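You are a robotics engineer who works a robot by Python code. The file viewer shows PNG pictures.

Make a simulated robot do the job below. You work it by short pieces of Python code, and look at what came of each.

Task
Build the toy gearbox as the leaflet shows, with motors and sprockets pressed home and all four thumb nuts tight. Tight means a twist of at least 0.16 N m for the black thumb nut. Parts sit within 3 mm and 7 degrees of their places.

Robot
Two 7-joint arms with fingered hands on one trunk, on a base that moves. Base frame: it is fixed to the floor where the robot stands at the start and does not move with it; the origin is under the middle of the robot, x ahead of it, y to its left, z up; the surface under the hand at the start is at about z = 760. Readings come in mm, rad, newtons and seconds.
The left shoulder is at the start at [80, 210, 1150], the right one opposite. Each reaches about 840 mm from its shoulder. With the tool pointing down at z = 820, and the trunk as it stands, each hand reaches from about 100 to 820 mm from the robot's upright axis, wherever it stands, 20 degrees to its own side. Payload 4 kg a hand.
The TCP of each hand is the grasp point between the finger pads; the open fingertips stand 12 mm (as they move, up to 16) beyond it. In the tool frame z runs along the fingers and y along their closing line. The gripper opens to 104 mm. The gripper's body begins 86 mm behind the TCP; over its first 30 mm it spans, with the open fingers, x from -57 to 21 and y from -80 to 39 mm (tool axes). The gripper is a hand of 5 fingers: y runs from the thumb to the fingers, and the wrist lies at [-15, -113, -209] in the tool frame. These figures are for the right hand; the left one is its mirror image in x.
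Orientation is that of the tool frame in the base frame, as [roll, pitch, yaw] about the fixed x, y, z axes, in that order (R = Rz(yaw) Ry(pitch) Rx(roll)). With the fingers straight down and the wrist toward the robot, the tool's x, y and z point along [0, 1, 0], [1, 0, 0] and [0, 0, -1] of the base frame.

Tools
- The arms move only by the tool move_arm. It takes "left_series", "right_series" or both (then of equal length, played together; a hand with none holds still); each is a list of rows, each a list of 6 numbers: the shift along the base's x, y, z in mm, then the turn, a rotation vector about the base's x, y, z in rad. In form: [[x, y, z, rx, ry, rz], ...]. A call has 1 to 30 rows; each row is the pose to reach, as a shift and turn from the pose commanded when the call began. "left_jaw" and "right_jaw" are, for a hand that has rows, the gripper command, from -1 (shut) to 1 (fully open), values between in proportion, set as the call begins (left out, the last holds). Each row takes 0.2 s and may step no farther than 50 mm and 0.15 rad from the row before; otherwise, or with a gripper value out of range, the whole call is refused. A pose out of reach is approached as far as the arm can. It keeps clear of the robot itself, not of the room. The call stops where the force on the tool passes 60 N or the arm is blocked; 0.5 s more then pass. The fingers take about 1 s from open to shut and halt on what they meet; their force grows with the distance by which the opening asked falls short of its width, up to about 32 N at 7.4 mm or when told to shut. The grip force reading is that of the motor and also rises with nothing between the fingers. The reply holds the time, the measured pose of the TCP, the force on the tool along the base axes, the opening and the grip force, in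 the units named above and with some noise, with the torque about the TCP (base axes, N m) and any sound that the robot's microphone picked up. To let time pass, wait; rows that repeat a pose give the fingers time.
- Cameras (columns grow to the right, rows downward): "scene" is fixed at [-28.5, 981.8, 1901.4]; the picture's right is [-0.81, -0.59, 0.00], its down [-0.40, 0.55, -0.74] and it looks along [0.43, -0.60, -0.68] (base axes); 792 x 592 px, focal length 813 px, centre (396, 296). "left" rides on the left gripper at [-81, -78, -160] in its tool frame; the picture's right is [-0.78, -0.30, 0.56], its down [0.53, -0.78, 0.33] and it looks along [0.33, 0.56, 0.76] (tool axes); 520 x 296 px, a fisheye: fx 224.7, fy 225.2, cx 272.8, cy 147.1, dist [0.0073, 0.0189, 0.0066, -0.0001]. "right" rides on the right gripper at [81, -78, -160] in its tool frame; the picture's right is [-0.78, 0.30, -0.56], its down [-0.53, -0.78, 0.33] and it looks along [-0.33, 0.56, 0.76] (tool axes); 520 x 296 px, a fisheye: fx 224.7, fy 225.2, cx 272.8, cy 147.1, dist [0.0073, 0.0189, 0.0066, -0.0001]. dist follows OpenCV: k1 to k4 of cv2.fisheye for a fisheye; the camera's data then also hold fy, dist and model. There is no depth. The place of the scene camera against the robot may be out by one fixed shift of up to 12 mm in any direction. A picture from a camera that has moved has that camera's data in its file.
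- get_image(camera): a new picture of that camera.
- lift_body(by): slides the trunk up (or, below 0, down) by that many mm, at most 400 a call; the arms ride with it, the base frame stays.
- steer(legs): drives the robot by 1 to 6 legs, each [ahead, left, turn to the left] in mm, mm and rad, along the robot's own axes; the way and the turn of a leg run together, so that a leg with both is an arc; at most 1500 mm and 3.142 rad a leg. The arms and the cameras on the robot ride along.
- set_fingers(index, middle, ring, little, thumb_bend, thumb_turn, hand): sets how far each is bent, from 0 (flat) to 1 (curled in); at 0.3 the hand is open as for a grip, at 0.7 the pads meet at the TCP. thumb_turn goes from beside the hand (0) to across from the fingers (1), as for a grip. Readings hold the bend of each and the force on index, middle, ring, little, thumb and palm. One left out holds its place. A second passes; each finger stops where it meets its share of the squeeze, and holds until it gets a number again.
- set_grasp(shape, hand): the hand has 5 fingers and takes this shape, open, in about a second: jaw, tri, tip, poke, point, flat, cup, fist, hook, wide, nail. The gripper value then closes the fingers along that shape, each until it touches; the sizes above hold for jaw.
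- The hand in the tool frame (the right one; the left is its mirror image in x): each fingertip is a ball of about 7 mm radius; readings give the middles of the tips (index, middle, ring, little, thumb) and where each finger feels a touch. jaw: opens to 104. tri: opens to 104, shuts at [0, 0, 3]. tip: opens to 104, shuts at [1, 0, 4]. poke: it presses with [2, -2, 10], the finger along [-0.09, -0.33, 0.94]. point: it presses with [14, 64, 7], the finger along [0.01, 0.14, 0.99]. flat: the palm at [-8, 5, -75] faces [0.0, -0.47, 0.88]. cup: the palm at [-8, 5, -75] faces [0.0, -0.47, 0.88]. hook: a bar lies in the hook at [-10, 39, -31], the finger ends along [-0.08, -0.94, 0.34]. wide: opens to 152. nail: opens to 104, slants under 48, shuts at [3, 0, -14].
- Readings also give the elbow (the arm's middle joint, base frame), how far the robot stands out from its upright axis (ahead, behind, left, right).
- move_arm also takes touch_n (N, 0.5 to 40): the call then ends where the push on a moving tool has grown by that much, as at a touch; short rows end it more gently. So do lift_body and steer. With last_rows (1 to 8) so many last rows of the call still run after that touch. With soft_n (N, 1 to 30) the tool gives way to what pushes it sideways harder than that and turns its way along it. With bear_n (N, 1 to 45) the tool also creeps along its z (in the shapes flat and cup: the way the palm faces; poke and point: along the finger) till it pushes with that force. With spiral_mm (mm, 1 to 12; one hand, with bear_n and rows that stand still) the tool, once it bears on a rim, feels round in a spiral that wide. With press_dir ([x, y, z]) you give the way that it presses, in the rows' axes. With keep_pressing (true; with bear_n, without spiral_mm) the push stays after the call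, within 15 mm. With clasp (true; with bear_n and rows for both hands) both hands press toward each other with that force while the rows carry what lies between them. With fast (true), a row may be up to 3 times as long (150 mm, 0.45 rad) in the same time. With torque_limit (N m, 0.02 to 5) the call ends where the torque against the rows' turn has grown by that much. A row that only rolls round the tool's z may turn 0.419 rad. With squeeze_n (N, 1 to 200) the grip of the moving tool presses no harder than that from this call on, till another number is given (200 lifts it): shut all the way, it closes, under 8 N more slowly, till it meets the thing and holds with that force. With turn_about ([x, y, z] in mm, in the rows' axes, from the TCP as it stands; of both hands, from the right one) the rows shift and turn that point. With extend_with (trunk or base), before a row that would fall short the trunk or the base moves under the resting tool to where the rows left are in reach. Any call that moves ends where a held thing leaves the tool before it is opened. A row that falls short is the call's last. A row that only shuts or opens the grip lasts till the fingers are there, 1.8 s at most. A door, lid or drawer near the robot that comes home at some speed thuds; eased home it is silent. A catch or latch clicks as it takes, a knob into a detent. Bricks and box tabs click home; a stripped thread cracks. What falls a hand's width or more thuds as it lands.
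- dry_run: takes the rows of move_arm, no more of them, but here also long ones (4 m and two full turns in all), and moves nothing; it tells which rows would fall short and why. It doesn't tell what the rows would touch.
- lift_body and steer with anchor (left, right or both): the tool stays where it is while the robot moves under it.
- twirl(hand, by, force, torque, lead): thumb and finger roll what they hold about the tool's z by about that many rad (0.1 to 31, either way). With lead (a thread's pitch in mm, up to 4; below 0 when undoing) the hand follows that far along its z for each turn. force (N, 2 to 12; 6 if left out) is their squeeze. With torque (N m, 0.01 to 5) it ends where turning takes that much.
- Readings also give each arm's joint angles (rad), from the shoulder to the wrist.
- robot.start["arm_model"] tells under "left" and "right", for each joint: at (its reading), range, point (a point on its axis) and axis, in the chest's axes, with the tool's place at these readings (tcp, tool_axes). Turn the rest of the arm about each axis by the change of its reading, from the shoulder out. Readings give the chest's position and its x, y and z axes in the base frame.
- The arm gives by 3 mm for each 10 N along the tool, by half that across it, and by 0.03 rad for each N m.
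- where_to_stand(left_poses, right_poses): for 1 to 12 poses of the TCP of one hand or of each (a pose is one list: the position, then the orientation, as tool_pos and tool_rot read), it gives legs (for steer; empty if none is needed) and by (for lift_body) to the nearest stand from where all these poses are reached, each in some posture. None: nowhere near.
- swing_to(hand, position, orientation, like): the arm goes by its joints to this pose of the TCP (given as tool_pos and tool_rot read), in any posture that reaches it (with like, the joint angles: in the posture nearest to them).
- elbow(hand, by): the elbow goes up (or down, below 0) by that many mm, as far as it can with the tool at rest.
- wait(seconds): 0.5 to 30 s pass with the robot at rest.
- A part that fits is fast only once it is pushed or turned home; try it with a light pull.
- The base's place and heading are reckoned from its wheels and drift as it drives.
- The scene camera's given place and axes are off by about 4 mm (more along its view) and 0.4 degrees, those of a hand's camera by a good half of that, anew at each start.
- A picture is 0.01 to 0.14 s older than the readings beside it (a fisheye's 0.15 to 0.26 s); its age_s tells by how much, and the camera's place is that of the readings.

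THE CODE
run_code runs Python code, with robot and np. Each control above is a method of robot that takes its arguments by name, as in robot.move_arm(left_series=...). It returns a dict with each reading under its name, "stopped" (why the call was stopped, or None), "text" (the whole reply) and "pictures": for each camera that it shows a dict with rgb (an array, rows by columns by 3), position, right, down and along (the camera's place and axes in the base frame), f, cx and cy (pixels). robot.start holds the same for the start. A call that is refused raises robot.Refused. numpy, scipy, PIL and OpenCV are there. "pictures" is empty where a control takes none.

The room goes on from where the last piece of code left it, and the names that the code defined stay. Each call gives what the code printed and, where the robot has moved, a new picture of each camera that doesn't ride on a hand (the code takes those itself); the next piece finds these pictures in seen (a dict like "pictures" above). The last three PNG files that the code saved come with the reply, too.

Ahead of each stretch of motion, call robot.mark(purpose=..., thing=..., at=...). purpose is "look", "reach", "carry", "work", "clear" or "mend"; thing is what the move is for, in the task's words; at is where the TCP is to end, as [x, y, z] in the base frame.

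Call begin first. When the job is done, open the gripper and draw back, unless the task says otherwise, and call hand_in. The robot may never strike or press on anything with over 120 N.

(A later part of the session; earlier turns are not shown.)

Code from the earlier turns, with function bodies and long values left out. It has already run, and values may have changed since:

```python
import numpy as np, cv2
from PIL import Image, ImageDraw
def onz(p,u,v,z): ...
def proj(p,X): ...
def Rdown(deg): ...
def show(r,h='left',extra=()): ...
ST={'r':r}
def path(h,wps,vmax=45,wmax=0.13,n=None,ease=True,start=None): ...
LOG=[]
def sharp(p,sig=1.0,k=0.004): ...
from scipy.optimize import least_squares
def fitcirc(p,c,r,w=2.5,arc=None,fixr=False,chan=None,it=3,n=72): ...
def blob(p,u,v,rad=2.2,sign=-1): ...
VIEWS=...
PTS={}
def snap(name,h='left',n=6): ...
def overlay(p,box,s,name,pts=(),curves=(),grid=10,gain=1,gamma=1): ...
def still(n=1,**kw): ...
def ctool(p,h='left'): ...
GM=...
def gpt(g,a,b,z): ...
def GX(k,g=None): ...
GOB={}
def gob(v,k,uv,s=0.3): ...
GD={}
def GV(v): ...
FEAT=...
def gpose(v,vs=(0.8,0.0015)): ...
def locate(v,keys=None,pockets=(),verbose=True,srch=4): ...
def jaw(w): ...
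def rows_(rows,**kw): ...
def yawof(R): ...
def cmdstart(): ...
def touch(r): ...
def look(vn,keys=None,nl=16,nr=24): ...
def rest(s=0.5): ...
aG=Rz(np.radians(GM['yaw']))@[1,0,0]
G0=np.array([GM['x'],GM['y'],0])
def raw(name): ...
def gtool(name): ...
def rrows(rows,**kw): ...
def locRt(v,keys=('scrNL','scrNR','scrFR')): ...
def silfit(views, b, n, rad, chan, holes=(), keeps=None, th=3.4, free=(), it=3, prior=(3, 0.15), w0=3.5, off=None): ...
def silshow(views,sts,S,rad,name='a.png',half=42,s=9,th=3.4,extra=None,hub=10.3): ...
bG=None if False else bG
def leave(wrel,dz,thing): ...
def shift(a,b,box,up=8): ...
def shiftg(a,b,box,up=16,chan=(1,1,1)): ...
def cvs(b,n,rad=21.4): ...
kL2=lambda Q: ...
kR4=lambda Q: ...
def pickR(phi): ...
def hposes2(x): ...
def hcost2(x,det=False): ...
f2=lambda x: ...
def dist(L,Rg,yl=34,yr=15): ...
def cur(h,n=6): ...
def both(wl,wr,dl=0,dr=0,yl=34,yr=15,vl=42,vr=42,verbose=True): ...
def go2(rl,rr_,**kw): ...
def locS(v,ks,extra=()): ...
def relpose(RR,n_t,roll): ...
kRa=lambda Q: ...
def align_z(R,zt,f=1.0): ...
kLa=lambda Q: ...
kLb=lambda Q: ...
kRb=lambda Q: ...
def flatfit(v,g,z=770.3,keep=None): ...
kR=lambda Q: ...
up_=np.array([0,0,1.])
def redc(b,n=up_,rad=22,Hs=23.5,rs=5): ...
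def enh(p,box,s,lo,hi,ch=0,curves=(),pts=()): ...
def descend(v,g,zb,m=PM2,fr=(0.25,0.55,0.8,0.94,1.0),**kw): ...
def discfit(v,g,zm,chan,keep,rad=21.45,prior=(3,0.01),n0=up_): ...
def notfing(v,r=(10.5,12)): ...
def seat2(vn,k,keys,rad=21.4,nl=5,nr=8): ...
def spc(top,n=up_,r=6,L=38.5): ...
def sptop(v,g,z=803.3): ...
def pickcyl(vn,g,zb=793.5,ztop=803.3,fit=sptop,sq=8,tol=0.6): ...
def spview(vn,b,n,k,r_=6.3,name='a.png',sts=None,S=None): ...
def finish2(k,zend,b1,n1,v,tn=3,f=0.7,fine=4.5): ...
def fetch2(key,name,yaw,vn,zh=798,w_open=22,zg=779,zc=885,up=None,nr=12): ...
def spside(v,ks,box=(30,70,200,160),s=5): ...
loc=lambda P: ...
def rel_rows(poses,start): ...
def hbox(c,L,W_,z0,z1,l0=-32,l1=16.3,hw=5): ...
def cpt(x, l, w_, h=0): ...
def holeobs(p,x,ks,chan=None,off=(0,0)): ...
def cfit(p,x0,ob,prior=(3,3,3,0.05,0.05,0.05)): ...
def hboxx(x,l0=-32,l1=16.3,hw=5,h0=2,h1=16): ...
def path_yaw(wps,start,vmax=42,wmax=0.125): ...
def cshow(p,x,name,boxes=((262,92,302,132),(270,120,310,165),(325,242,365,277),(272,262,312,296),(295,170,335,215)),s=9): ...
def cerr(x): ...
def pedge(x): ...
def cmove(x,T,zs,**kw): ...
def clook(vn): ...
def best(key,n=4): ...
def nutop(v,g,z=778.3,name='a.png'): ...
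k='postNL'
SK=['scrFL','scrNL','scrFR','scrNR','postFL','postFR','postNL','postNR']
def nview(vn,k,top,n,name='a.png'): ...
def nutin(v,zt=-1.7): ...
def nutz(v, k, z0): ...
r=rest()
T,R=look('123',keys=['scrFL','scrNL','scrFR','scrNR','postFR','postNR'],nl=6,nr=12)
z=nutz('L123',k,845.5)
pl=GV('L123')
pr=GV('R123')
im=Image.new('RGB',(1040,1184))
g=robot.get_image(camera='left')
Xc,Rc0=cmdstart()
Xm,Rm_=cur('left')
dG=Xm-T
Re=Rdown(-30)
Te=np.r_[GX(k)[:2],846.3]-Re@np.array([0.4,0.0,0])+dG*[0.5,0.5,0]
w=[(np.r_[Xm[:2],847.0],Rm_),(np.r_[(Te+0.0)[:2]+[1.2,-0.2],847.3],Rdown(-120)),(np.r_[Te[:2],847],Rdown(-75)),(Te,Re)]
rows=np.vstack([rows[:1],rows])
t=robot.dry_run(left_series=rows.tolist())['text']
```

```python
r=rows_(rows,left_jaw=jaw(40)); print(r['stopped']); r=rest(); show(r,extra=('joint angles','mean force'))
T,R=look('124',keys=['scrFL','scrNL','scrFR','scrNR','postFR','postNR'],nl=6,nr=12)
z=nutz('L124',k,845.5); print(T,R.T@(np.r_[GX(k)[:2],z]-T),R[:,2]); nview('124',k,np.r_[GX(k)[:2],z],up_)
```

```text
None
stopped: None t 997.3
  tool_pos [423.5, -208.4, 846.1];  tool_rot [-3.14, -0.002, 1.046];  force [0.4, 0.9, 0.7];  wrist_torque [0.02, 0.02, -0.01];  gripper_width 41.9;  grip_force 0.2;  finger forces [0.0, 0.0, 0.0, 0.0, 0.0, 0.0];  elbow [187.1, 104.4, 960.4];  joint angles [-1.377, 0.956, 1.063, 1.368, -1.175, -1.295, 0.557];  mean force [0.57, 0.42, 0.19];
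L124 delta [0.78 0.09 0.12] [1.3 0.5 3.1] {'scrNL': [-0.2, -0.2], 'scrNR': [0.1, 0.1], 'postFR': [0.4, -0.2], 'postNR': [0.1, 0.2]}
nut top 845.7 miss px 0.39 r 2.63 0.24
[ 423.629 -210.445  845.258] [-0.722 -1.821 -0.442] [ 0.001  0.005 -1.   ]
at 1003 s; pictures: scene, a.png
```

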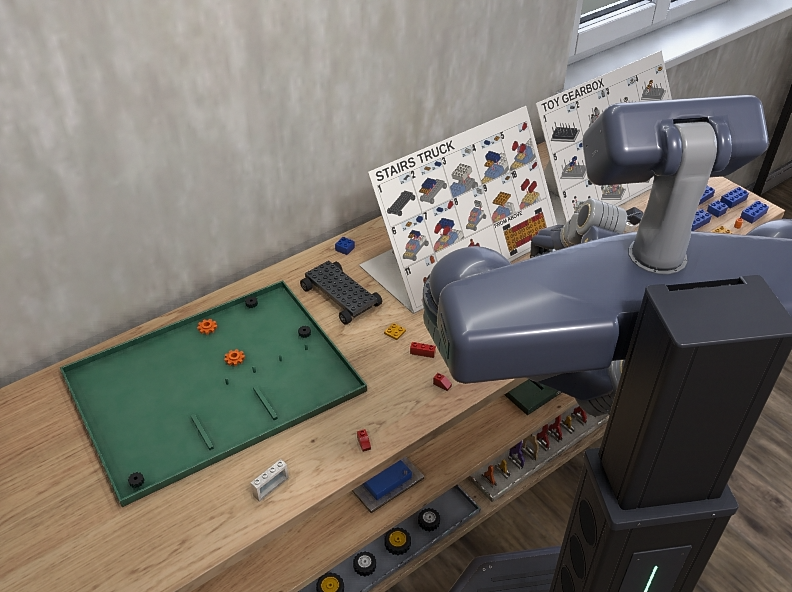

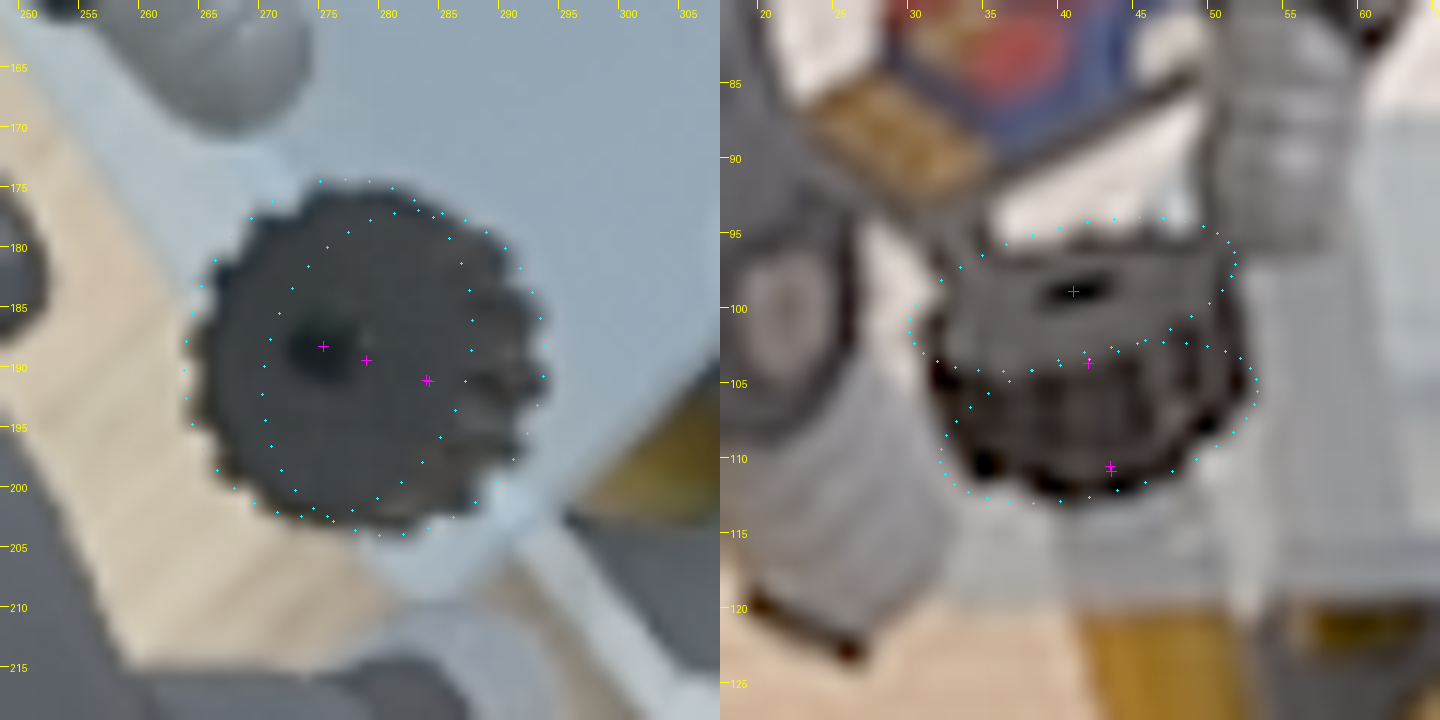

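```python
robot.mark(purpose='work',thing='thumb nut',at=[422,-210,845])
d=R@np.array([-1.2,-1.8,0]); d[2]=-0.5
r=rows_([d,d],left_jaw=jaw(32)); r=still(2,left_jaw=-1,squeeze_n=25)
def tq(n=4):
    rs=[robot.wait(seconds=0.5) for _ in range(n)]; ST['r']=rs[-1]
    t=np.array([x['left_wrist_torque'] for x in rs]); f=np.mean([x['left_mean force'] for x in rs],0); print('torque',t.mean(0).round(3),t[:,2],'force',f.round(2),'fingers',rs[-1]['left_finger forces'],'tips',np.array(rs[-1]['left_fingertips'])[[0,4]].tolist(),touch(rs[-1])); return t.mean(0)
t0=tq(3)
snap('L125',n=3); gt=nutin('L125',-0.9); X,R=ctool(L125); nutop('L125',X+R@gt,(X+R@gt)[2])
```

```text
torque [ 0.007 -0.01  -0.013] [-0.02 -0.03  0.01] force [-0.13 -8.78  0.24] fingers [0.1, 0.1, 0.0, 0.1, 10.1, 0.0] tips [[-1.1, 12.5, 3.9], [-7.9, 4.8, -1.0]] ['left_touch: [-, -, -, -, [-3.3, 1.4, 0.5]]']
hole [ 409.86 -210.15  845.33] 4.31 0.39 in tool [ -2.93 -11.99  -0.93]
hole [ 410.05 -209.98  845.33] 4.11 0.29 in tool [ -2.69 -11.91  -0.93]
at 1009 s; pictures: scene, a.png
```

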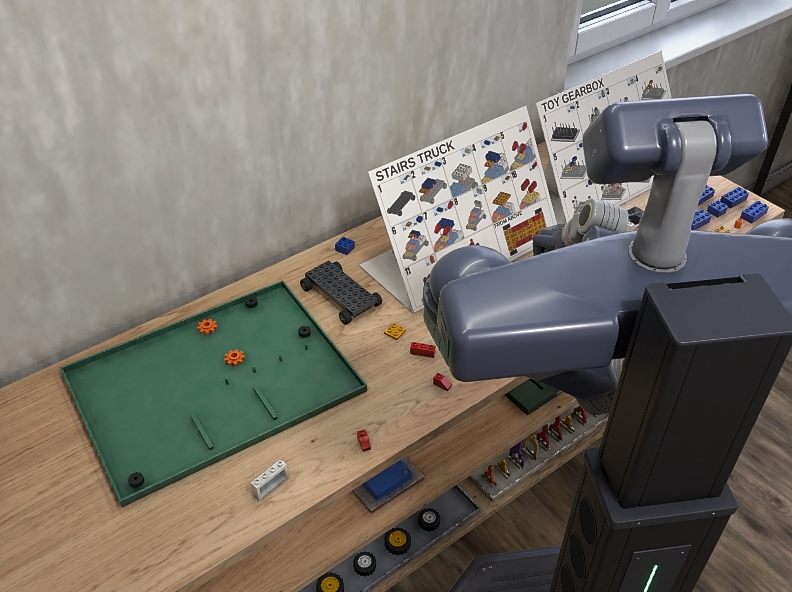

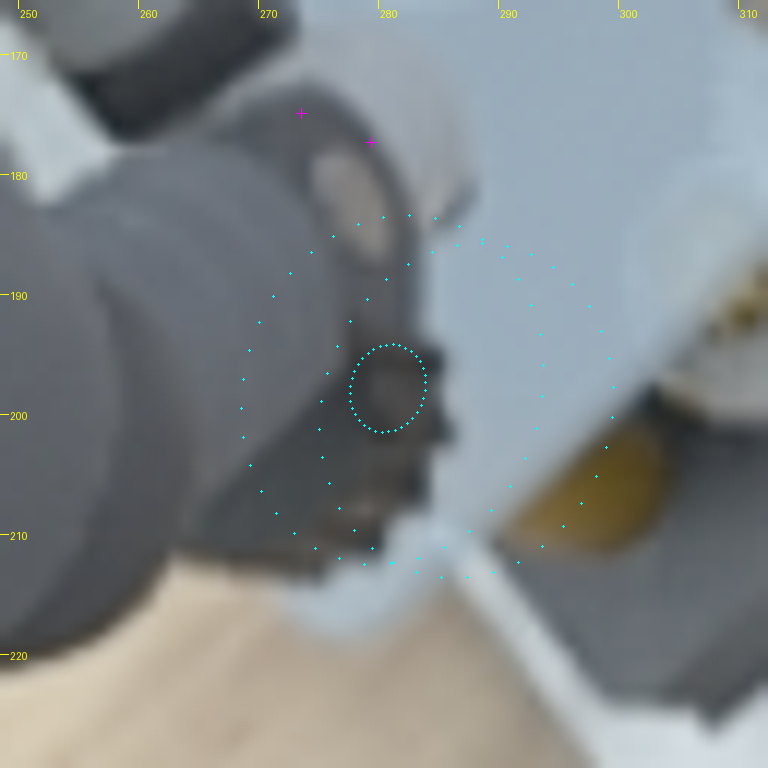

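```python
for x in LOG[-2:]: show(x,extra=('fingertips',)); print(touch(x))
show(ST['r'],extra=('fingertips',))
T,R=look('126',keys=['scrFL','scrNL','scrFR','scrNR','postFR','postNR'],nl=4,nr=10)
print(T,R.T@(np.r_[GX(k)[:2],845.6]-T),R[:,2]); nview('126',k,np.r_[GX(k)[:2],845.6],up_)
overlay(sharp(GV('R126'),1.0,0.015),(5,40,125,160),8,'b.png',gamma=0.7)
```

```text
stopped: None t 1004.0
  tool_pos [421.7, -210.0, 844.7];  tool_rot [3.141, -0.004, 1.046];  force [0.8, -0.4, 0.0];  wrist_torque [-0.02, 0.02, 0.02];  gripper_width 34.6;  grip_force 1.4;  finger forces [0.0, 0.0, 0.0, 0.0, 0.1, 0.1];  elbow [185.5, 105.3, 959.7];  fingertips [[-1.4, 23.6, 4.0], [9.2, -2.9, -47.8], [24.6, -6.9, -55.8], [35.6, -8.1, -62.4], [0.2, -23.0, 3.0]];
  >> left joints allow a turn about the tool's z of: [2.967, -1.571]
[]
stopped: None t 1005.6
  tool_pos [416.5, -214.8, 844.5];  tool_rot [-3.141, 0.003, 1.036];  force [-4.8, -8.4, -1.2];  wrist_torque [-0.02, 0.03, -0.16];  gripper_width 18.5;  grip_force 25.1;  finger forces [25.8, 0.0, 0.0, 0.0, 20.0, 0.1];  elbow [184.3, 103.9, 963.5];  fingertips [[-3.0, 15.0, 3.0], [9.0, -4.1, -53.7], [24.6, -7.4, -62.3], [35.6, -6.9, -67.7], [2.8, -14.2, 2.3]];
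  >> left joints allow a turn about the tool's z of: [2.967, -1.571]
['left_touch: [[-0.7, 11.6, 2.2], -, -, -, [3.3, -9.9, 1.4]]']
stopped: None t 1007.7
  tool_pos [420.5, -213.4, 847.2];  tool_rot [3.137, 0.001, 1.046];  force [0.6, -7.9, 1.1];  wrist_torque [-0.01, -0.01, 0.01];  gripper_width 3.6;  grip_force 25.1;  finger forces [0.1, 0.1, 0.0, 0.1, 10.1, 0.0];  elbow [184.7, 107.3, 962.7];  fingertips [[-1.1, 12.5, 3.9], [9.5, -4.2, -47.0], [25.2, -6.7, -57.0], [35.9, -8.8, -62.6], [-7.9, 4.8, -1.0]];
L126 delta [ 1.32 -1.38 -1.37] [1.5 1.3 0.1] {'postFR': [0.8, -3.1]}
[ 420.986 -216.056  846.185] [ 5.454 -2.366  0.567] [ 0.003 -0.003 -1.   ]
at 1015 s; pictures: a.png, b.png
```

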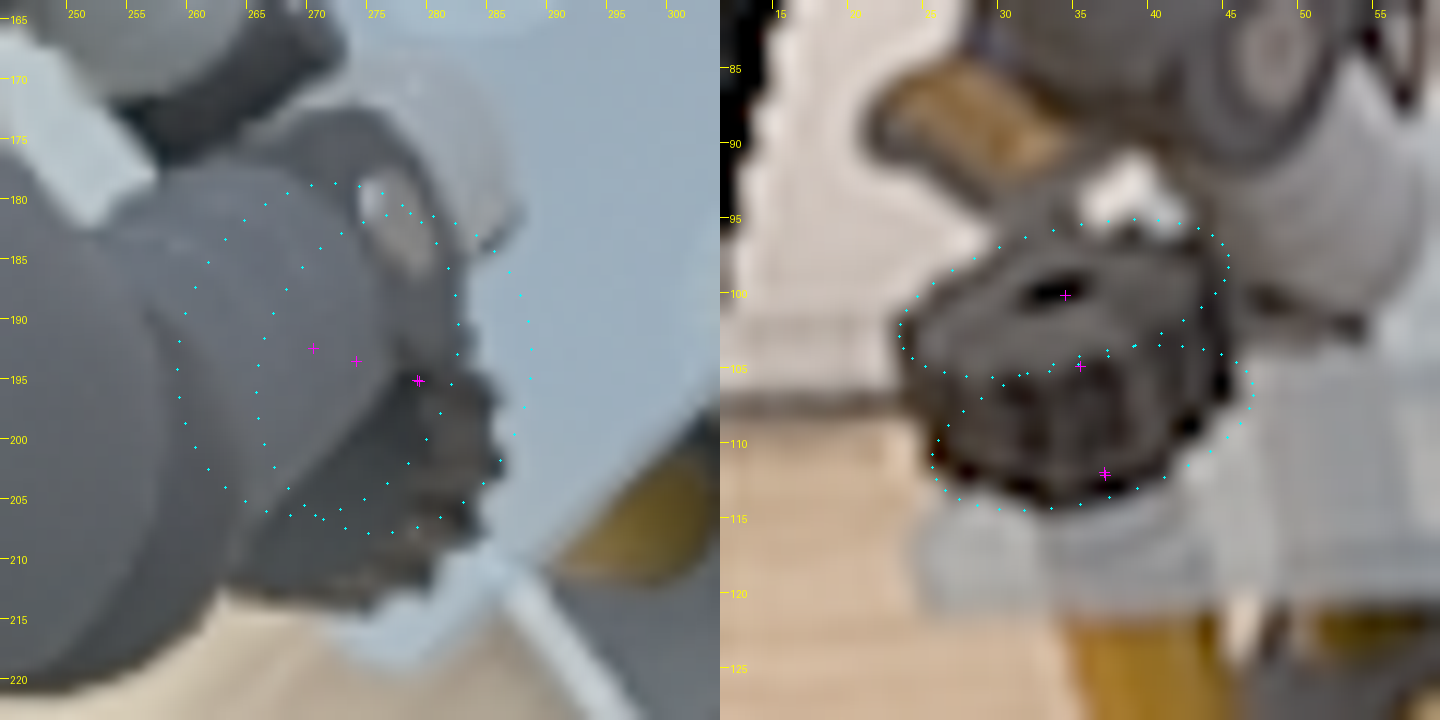

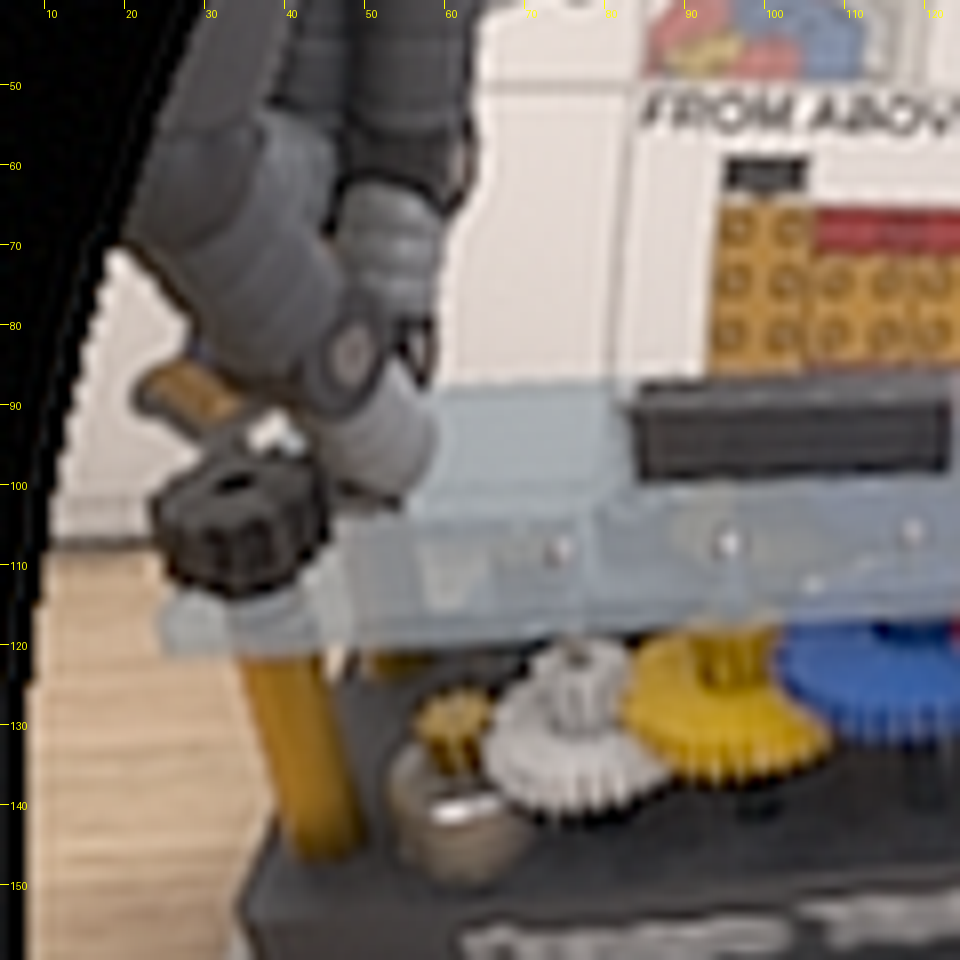

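```python
robot.mark(purpose='mend',thing='thumb nut',at=[421,-215,872])
r=rows_([[0,-2,1.5],[0,-4,5],[0,-5,12],[0,-5,21],[0,-5,27]],squeeze_n=10); show(r,extra=('fingertips',)); r=rest(); print(r['left_mean force'])
snap('L127',n=10); snap('R127','right',16)
print(GM,G0,aG,bG,FEAT)
pl=raw('L127'); overlay(pl,(200,0,520,296),3,'a.png',pts=[GX(s) for s in SK],gamma=0.7,grid=20)
overlay(sharp(raw('R127'),1.0,0.015),(15,65,215,190),6,'b.png',pts=[GX(s) for s in SK],gamma=0.7)
```

```text
stopped: stopped in row 2 (left hand): the held thing left the tool; the commanded pose is now the measured one t 1015.7
  tool_pos [422.4, -213.9, 845.5];  tool_rot [3.137, 0.003, 1.044];  force [2.6, -4.1, 0.0];  wrist_torque [0.0, -0.02, 0.01];  gripper_width 3.6;  grip_force 18.0;  finger forces [0.0, 0.1, 0.0, 0.0, 0.0, 0.1];  elbow [185.7, 105.0, 963.6];  fingertips [[-1.3, 6.7, 3.6], [8.4, -1.6, -59.8], [25.4, -4.4, -65.6], [37.8, -7.1, -69.6], [-8.1, 5.7, -0.2]];
  >> left joints allow a turn about the tool's z of: [2.967, -1.571]
  >> stopped in row 2 (left hand): the held thing left the tool; the commanded pose is now the measured one
[2.73, -5.03, -0.11]
{'x': np.float64(425.96260089917683), 'y': np.float64(-297.3133816221551), 'yaw': np.float64(-13.814831547425358), 'h': np.float64(24.95961167837724), 'bp': np.float64(83.61706865939847), 'bm': np.float64(58.872557767806406), 'bw': np.float64(38.71140882537622), 'by': np.float64(14.864870331941509), 'bb': np.float64(-11.96804336292497), 'br': np.float64(-38.82411923067281), 'zs': np.float64(769.1900415070306), 'zb': np.float64(789.123575276132), 'zpin': np.float64(834.7031395270437), 'zred': np.float64(832.790670186979), 'zpost': np.float64(840.1282195747003), 'sa': np.float64(47.266595843249384), 'sb': np.float64(99.57019115539293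), 'so': np.float64(0.1332324665350967)} [ 425.963 -297.313    0.   ] [ 0.971 -0.239  0.   ] [0.239 0.971 0.   ] {'scrNL': (-1, 2.6), 'scrNR': (-1, 2.6), 'scrFR': (-1, 2.6), 'scrFL': (-1, 2.6), 'postNR': (1, 1.8), 'postFR': (1, 1.8), 'postNL': (1, 1.8), 'postFL': (1, 1.8), 'pinyN': (1, 1.2), 'pinbN': (1, 1.2), 'pinrN': (1, 1.2), 'pinwN': (1, 1.2), 'pinrF': (1, 1.2), 'pinbF': (1, 1.2), 'pinyF': (1, 1.2), 'pinwF': (1, 1.2)}
at 1024 s; pictures: scene, a.png, b.png
```

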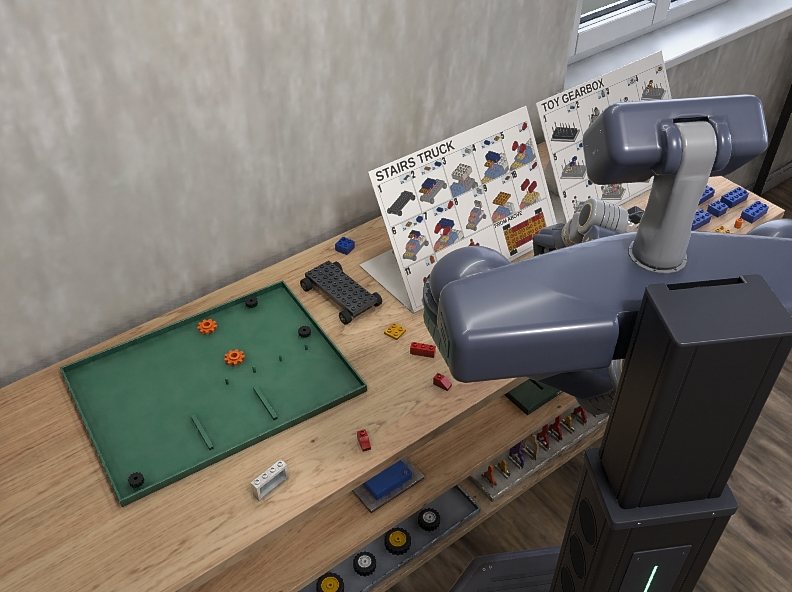

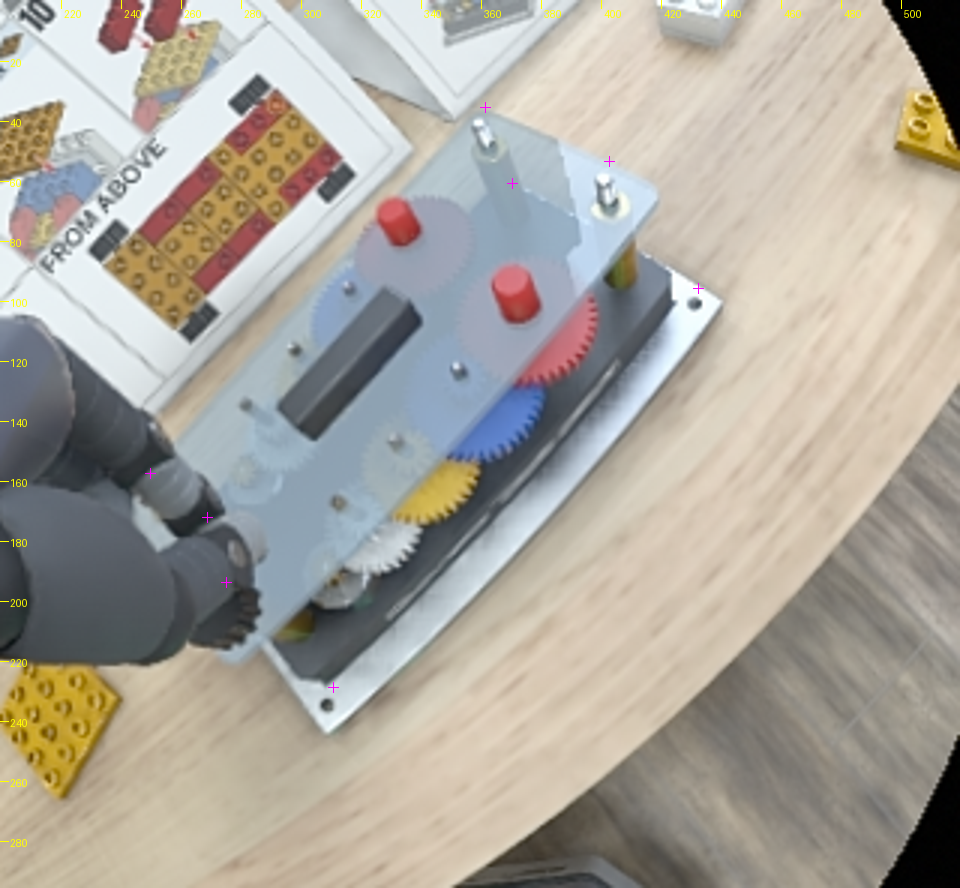

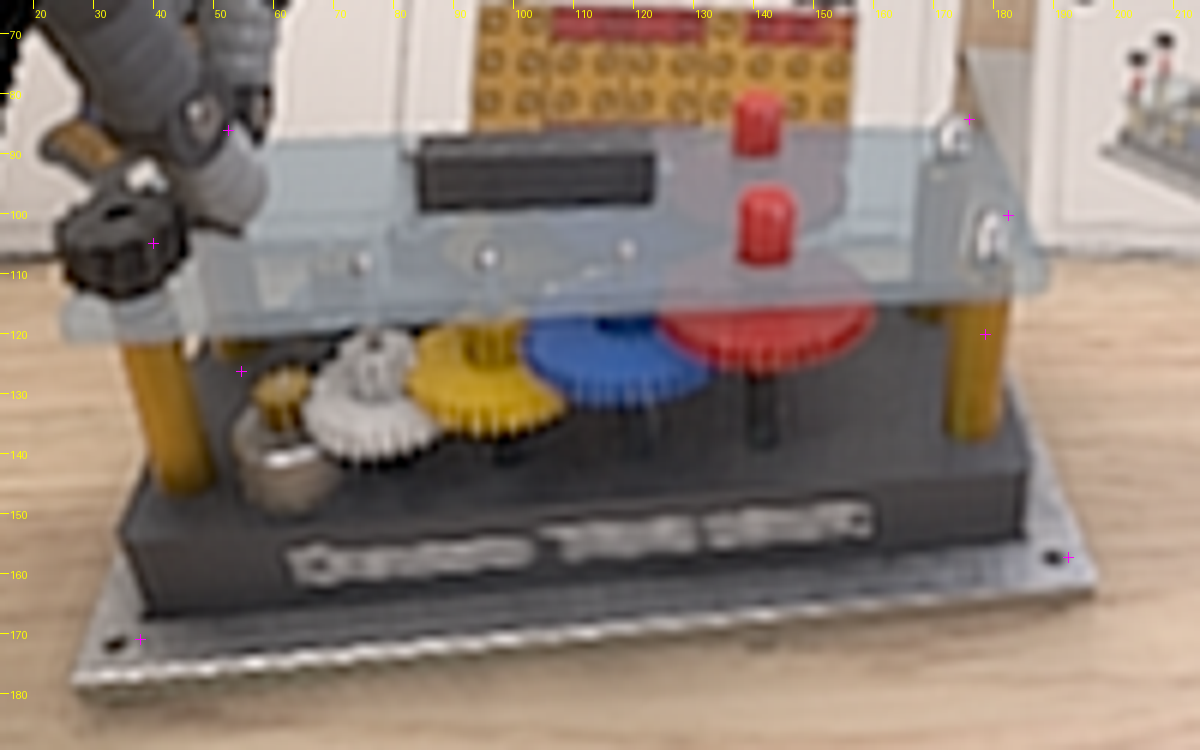

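```python
r=rows_([[1,-2.5,1.5],[2,-4.5,5],[2,-5,12],[2,-5,21],[2,-5,27]]); show(r,extra=('fingertips',)); r=rest(); print(r['left_mean force'])
snap('L128',n=10); snap('R128','right',16)
pl=raw('L128'); overlay(pl,(200,0,520,296),3,'a.png',pts=[GX(s) for s in SK],gamma=0.7,grid=20)
overlay(sharp(raw('R128'),1.0,0.015),(15,65,215,190),6,'b.png',pts=[GX(s) for s in SK],gamma=0.7)
```

```text
stopped: stopped in row 4 (left hand): the held thing left the tool; the commanded pose is now the measured one t 1027.5
  tool_pos [424.1, -216.8, 852.7];  tool_rot [3.139, 0.001, 1.044];  force [-0.3, -0.1, -0.5];  wrist_torque [0.01, 0.02, 0.01];  gripper_width 2.6;  grip_force 9.8;  finger forces [0.0, 0.0, 0.0, 0.0, 0.1, 0.1];  elbow [186.4, 101.4, 966.8];  fingertips [[-2.8, 4.7, 3.3], [9.3, -2.3, -59.7], [25.4, -4.4, -65.6], [37.8, -7.1, -69.6], [-8.0, 3.3, -0.8]];
  >> left joints allow a turn about the tool's z of: [2.967, -1.396]
  >> stopped in row 4 (left hand): the held thing left the tool; the commanded pose is now the measured one
[0.4, -0.5, 0.17]
at 1036 s; pictures: scene, a.png, b.png
```

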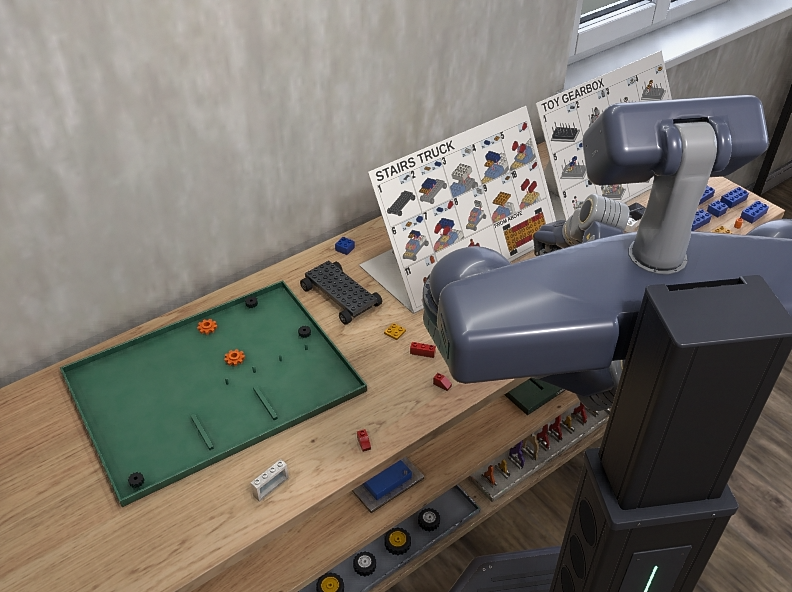

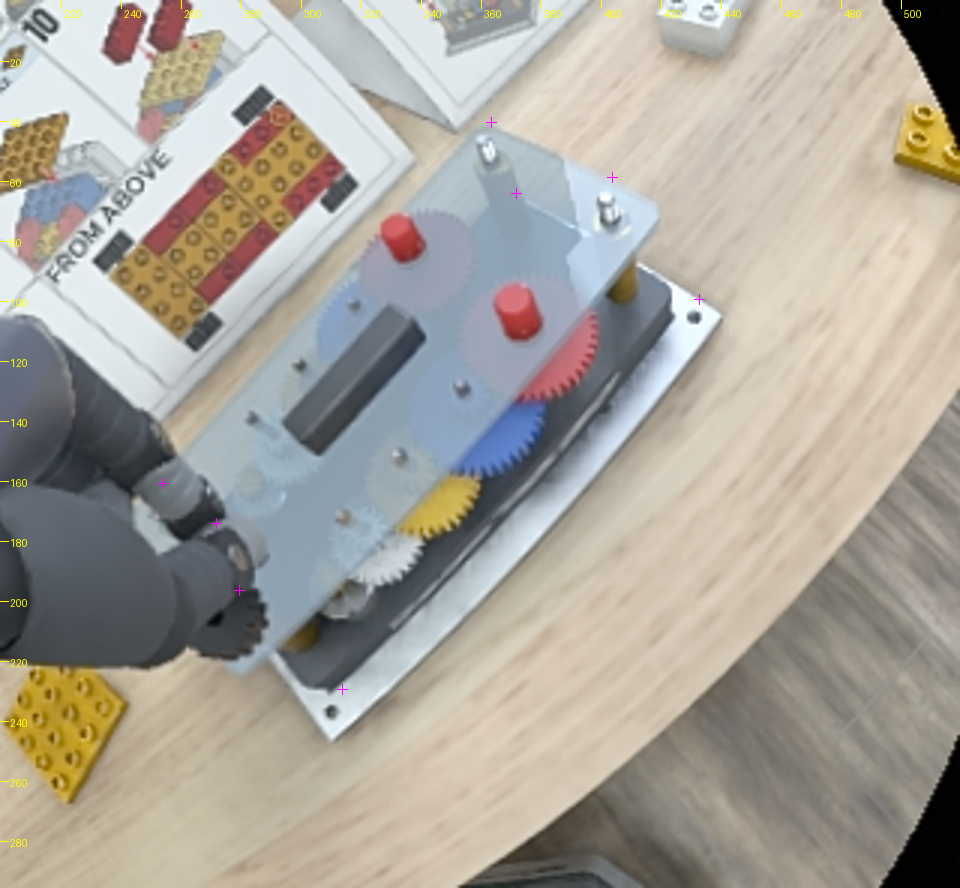

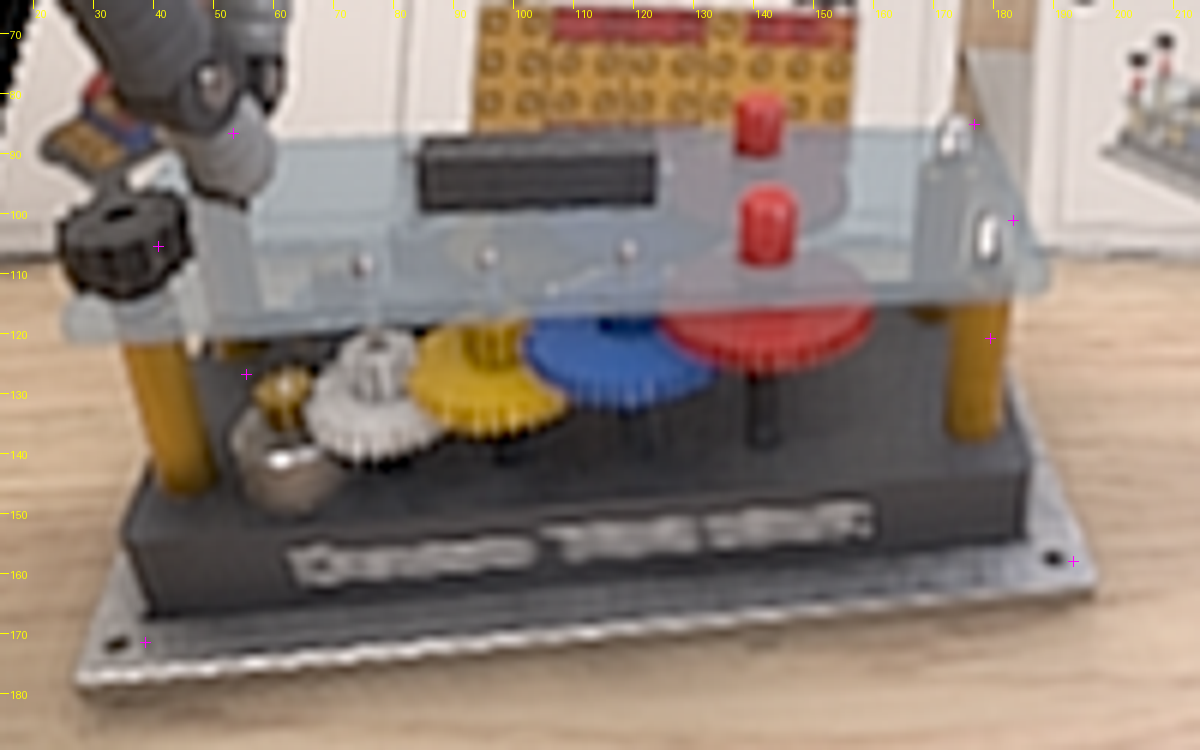

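```python
GM_old=dict(GM)
obs={}
for v,U in (('L127',{'scrNL':(308.2,234.2),'scrNR':(430.6,100.2),'postFR':(358.8,41.0),'postNR':(400,59.5)}),('L128',{'scrNL':(309.6,236.6),'scrNR':(430.6,104.8),'postFR':(360.3,46.7),'postNR':(401.4,66.3)})):
    p=raw(v)
    for s in ('scrNL','scrNR'):
        uv=blob(p,*U[s],3.3); c,rr,e=fitcirc(p,onz(p,*uv,GM['zs']),3.0,w=1.6,chan=(-1,-1,-1)); obs[v,s]=c; print(v,s,(c-GX(s)).round(2),round(rr,2),round(e,2))
def fg(x):
    g=dict(GM); g.update(x=x[0],y=x[1],yaw=x[2]); return np.concatenate([(GX(s,g)-c)[:2] for (v,s),c in obs.items()])
o=least_squares(fg,[GM['x'],GM['y'],GM['yaw']]); print(o.x,o.x-[GM['x'],GM['y'],GM['yaw']],o.fun.round(2))
GM.update(x=o.x[0],y=o.x[1],yaw=o.x[2]); G0=np.array([GM['x'],GM['y'],0]); aG=gpt(GM,1,0,0)-G0; bG=gpt(GM,0,1,0)-G0
locate('L128',['scrNL','scrNR','postFR','postNR'])
# right camera: new reference view
pr=raw('R128'); GOB['R128']={}
for s,uv in (('scrNL',(33.6,171.3)),('scrNR',(189.5,156.9))):
    uv=blob(pr,*uv,2.6); gob('R128',s,uv,0.15); print(s,np.round(uv,2),GOB['R3'][s][0])
print({s:GOB['R3'][s] for s in GOB['R3']},GD['R3'])
GD['R128']=GD['R3'].copy(); q=GV('R128')
print({s:(proj(q,GX(s))-GOB['R128'][s][0]).round(2) for s in GOB['R128']})
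gpose('R128'); q=GV('R128')
overlay(sharp(q,1.0,0.015),(15,65,215,190),6,'b.png',pts=[GX(s) for s in SK]+[np.r_[GX(s)[:2],843.6] for s in ('pinrF','pinrN')]+[np.r_[GX('postNL')[:2],845.6]],gamma=0.7)
overlay(GV('L128'),(240,20,460,260),4,'a.png',pts=[GX(s) for s in SK]+[np.r_[GX(s)[:2],843.6] for s in ('pinrF','pinrN')],gamma=0.7,grid=20)
```

```text
L127 scrNL [-1.96  7.04  0.  ] 2.62 0.08
L127 scrNR [-0.81  6.66  0.  ] 2.66 0.1
L128 scrNL [-1.67  9.28  0.  ] 2.67 0.07
L128 scrNR [-0.88  8.04  0.  ] 2.7 0.11
[ 424.697 -289.298  -13.488] [-1.266  8.015  0.326] [ 0.08  0.85  0.03  0.96 -0.21 -1.39  0.1  -0.42]
L128 delta [ 1.01 -0.38  1.02] [ 0.6  0.1 -0.2] {'scrNL': [0.0, -0.0], 'scrNR': [-0.1, -0.1], 'postFR': [0.2, 0.2], 'postNR': [0.2, 0.4]}
scrNL [ 34.12 171.97] [ 40.812 171.974]
scrNR [190.05 157.63] [195.15  157.168]
{'scrNL': (array([ 40.812, 171.974]), 0.35), 'scrNR': (array([195.15 , 157.168]), 0.35), 'pocF': (array([ 77.7, 121.3]), 0.5), 'pocN': (array([ 71.6, 143.6]), 0.5), 'postFL': (array([54.4, 86.6]), 0.5), 'postNL': (array([ 43.2, 106.3]), 0.5), 'postFR': (array([178.4,  84.6]), 0.5), 'postNR': (array([185.5, 101.2]), 0.5), 'pinwN': (array([ 82. , 107.3]), 0.6), 'pinyN': (array([102.8, 106. ]), 0.6), 'pinbN': (array([125.5, 105.6]), 0.6), 'pinrN': (array([148., 106.]), 0.6), 'pinwF': (array([88.3, 89.5]), 0.6), 'pinyF': (array([106.5,  88. ]), 0.6), 'pinbF': (array([126.4,  87.3]), 0.6), 'pinrF': (array([146. ,  88.3]), 0.6), 'footNL': (array([ 51.3, 144.6]), 0.6), 'footNR': (array([181.3, 135. ]), 0.6), 'footFL': (array([ 60.3, 122. ]), 0.6), 'footFR': (array([174.6, 116.2]), 0.6), 'colwN': (array([ 86.6, 142.3]), 0.6), 'colyN': (array([105.6, 141. ]), 0.6), 'colbN': (array([126.7, 139.4]), 0.6), 'colrN': (array([147.7, 137.8]), 0.6)} [-1.325 -0.366  0.058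  0.001  0.    -0.   ]
{'scrNL': array([-1.12,  2.75]), 'scrNR': array([-0.53,  2.7 ])}
at 1036 s; pictures: b.png, a.png
```

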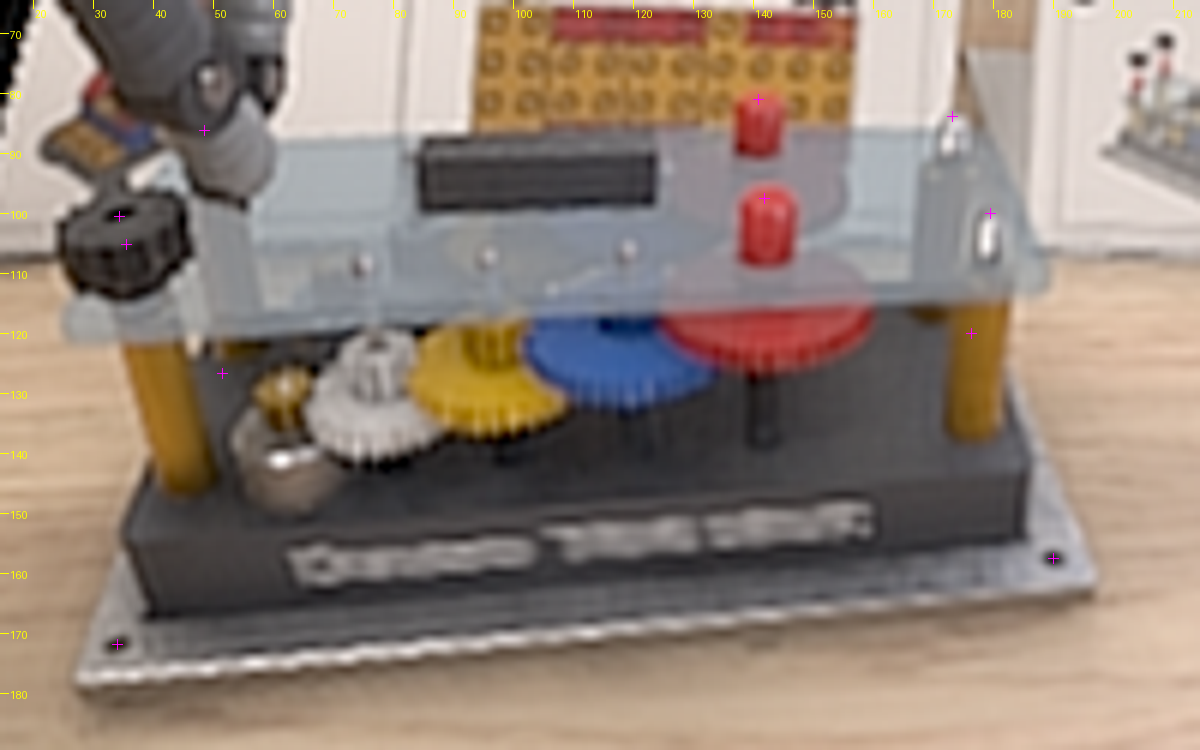

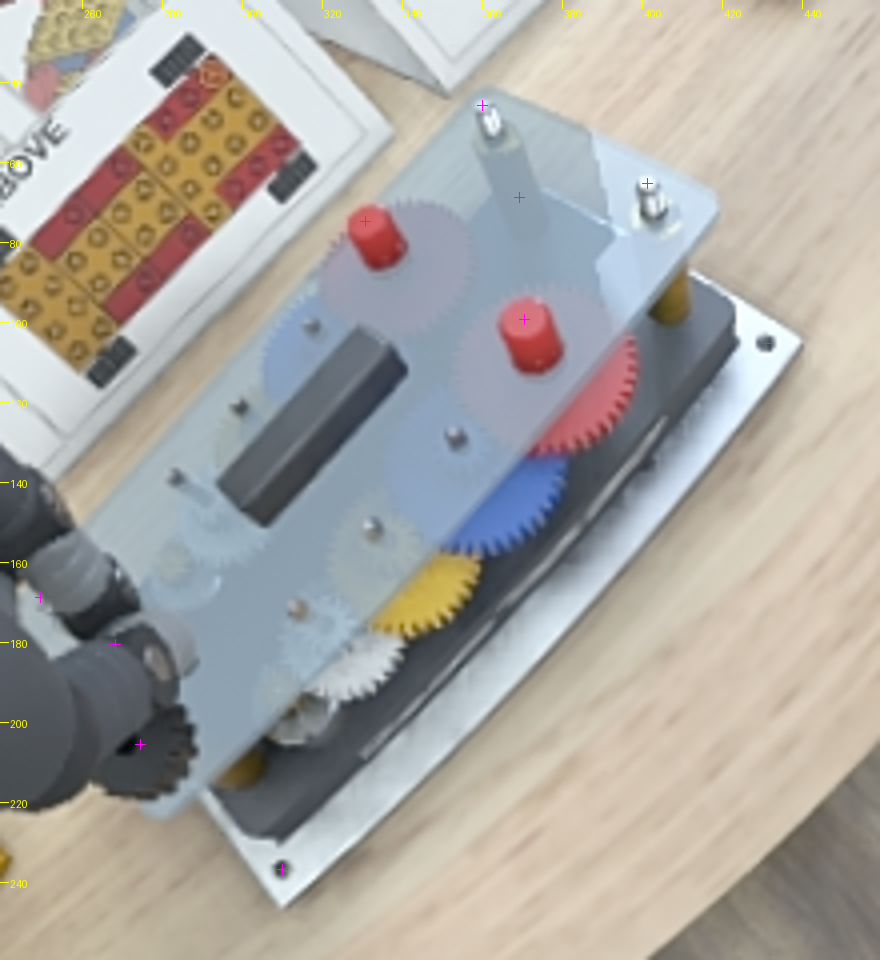

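```python
VIEWS['R3old']=VIEWS['R3']; GOB['R3old']=GOB['R3']; GD['R3old']=GD['R3']
R3=VIEWS['R128'][0]; VIEWS['R3']=VIEWS['R128']; GOB['R3']=GOB['R128']; GD['R3']=GD['R128']
robot.mark(purpose='clear',thing='thumb nut',at=[424,-217,864])
r=rows_([[0,0,4],[0,0,11]]); print(r['stopped'])
fetch2('nutA','thumb nut',-16,'129',zh=792,w_open=34,zg=777,nr=4)
g=nutop('L129',PTS['nutA'])
```

```text
None
stopped: None t 1047.3
  tool_pos [770.2, 162.6, 794.6];  tool_rot [3.14, 0.005, 1.29];  force [-0.4, 0.3, 0.3];  wrist_torque [0.01, -0.03, 0.03];  gripper_width 35.2;  grip_force 0.0;  finger forces [0.0, 0.1, 0.0, 0.0, 0.0, 0.1];  elbow [400.2, 95.7, 924.3];  fingertips [[0.7, 24.3, 4.5], [9.4, -3.7, -47.1], [25.2, -7.0, -55.9], [35.8, -8.5, -62.0], [-0.1, -24.6, 3.4]];  joint angles [-0.367, 0.771, 1.386, 1.705, -0.386, -1.276, -0.66];
hole [769.   162.99 778.3 ] 3.14 0.06 in tool [-0.04 -1.75 16.53]
at 1051 s; pictures: scene, a.png
```

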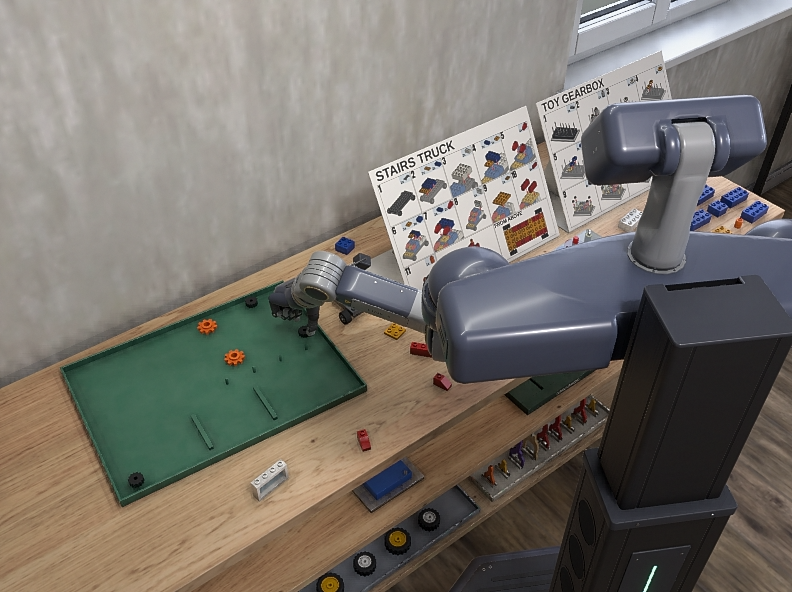

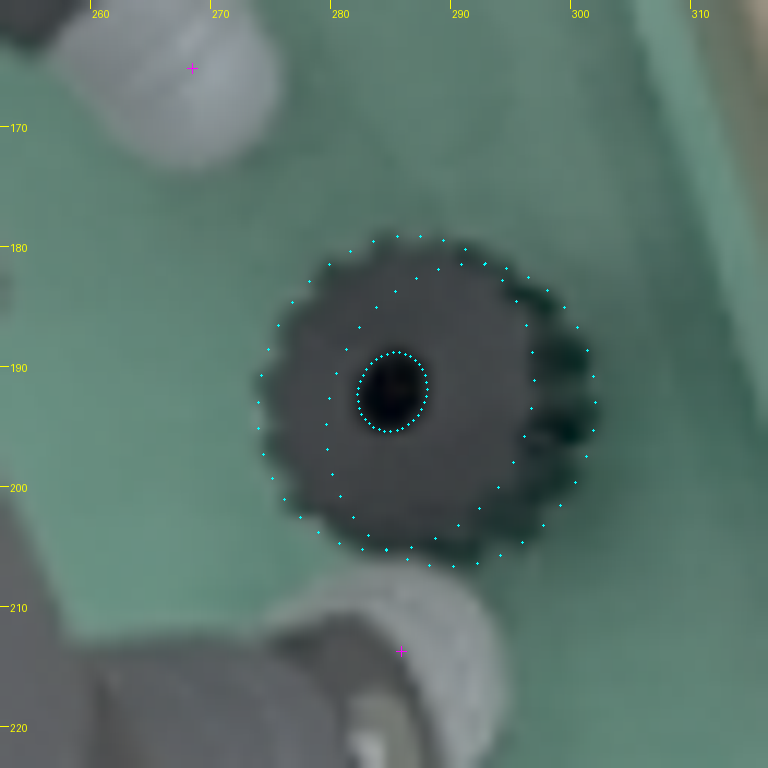

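```python
v3,gt=pickcyl('L129',g,zb=773.7,ztop=778.3,fit=nutop,sq=8,tol=0.7); print(gt)
```

```text
[ -1.26  -0.66 -17.82] None
hole [767.71 163.08 778.14] 3.19 0.08 in tool [ 1.94  0.11 -1.37]
off [1.04 0.81 0.  ] dz -0.16 [392.7, 102.5, 917.8]
stopped: None t 1060.1
  tool_pos [768.2, 162.4, 776.9];  tool_rot [3.14, 0.005, 1.29];  force [-0.1, 0.5, -0.1];  wrist_torque [0.02, 0.0, 0.01];  gripper_width 18.9;  grip_force 7.6;  finger forces [7.4, 0.0, 0.0, 0.0, 7.4, 0.0];  elbow [391.3, 100.9, 917.7];  fingertips [[0.5, 16.3, 4.2], [7.4, -3.1, -58.1], [25.3, -6.3, -64.5], [36.4, -5.8, -69.9], [-0.1, -19.6, 3.3]];
['left_touch: [[0.2, 11.7, 4.0], -, -, -, [-0.4, -12.5, 3.0]]']
hole [767.49 164.2  779.12] 3.14 0.05 in tool [ 1.28 -2.06 -1.38]
[ 1.284 -2.056 -1.38 ]
at 1062 s; pictures: scene, a.png
```

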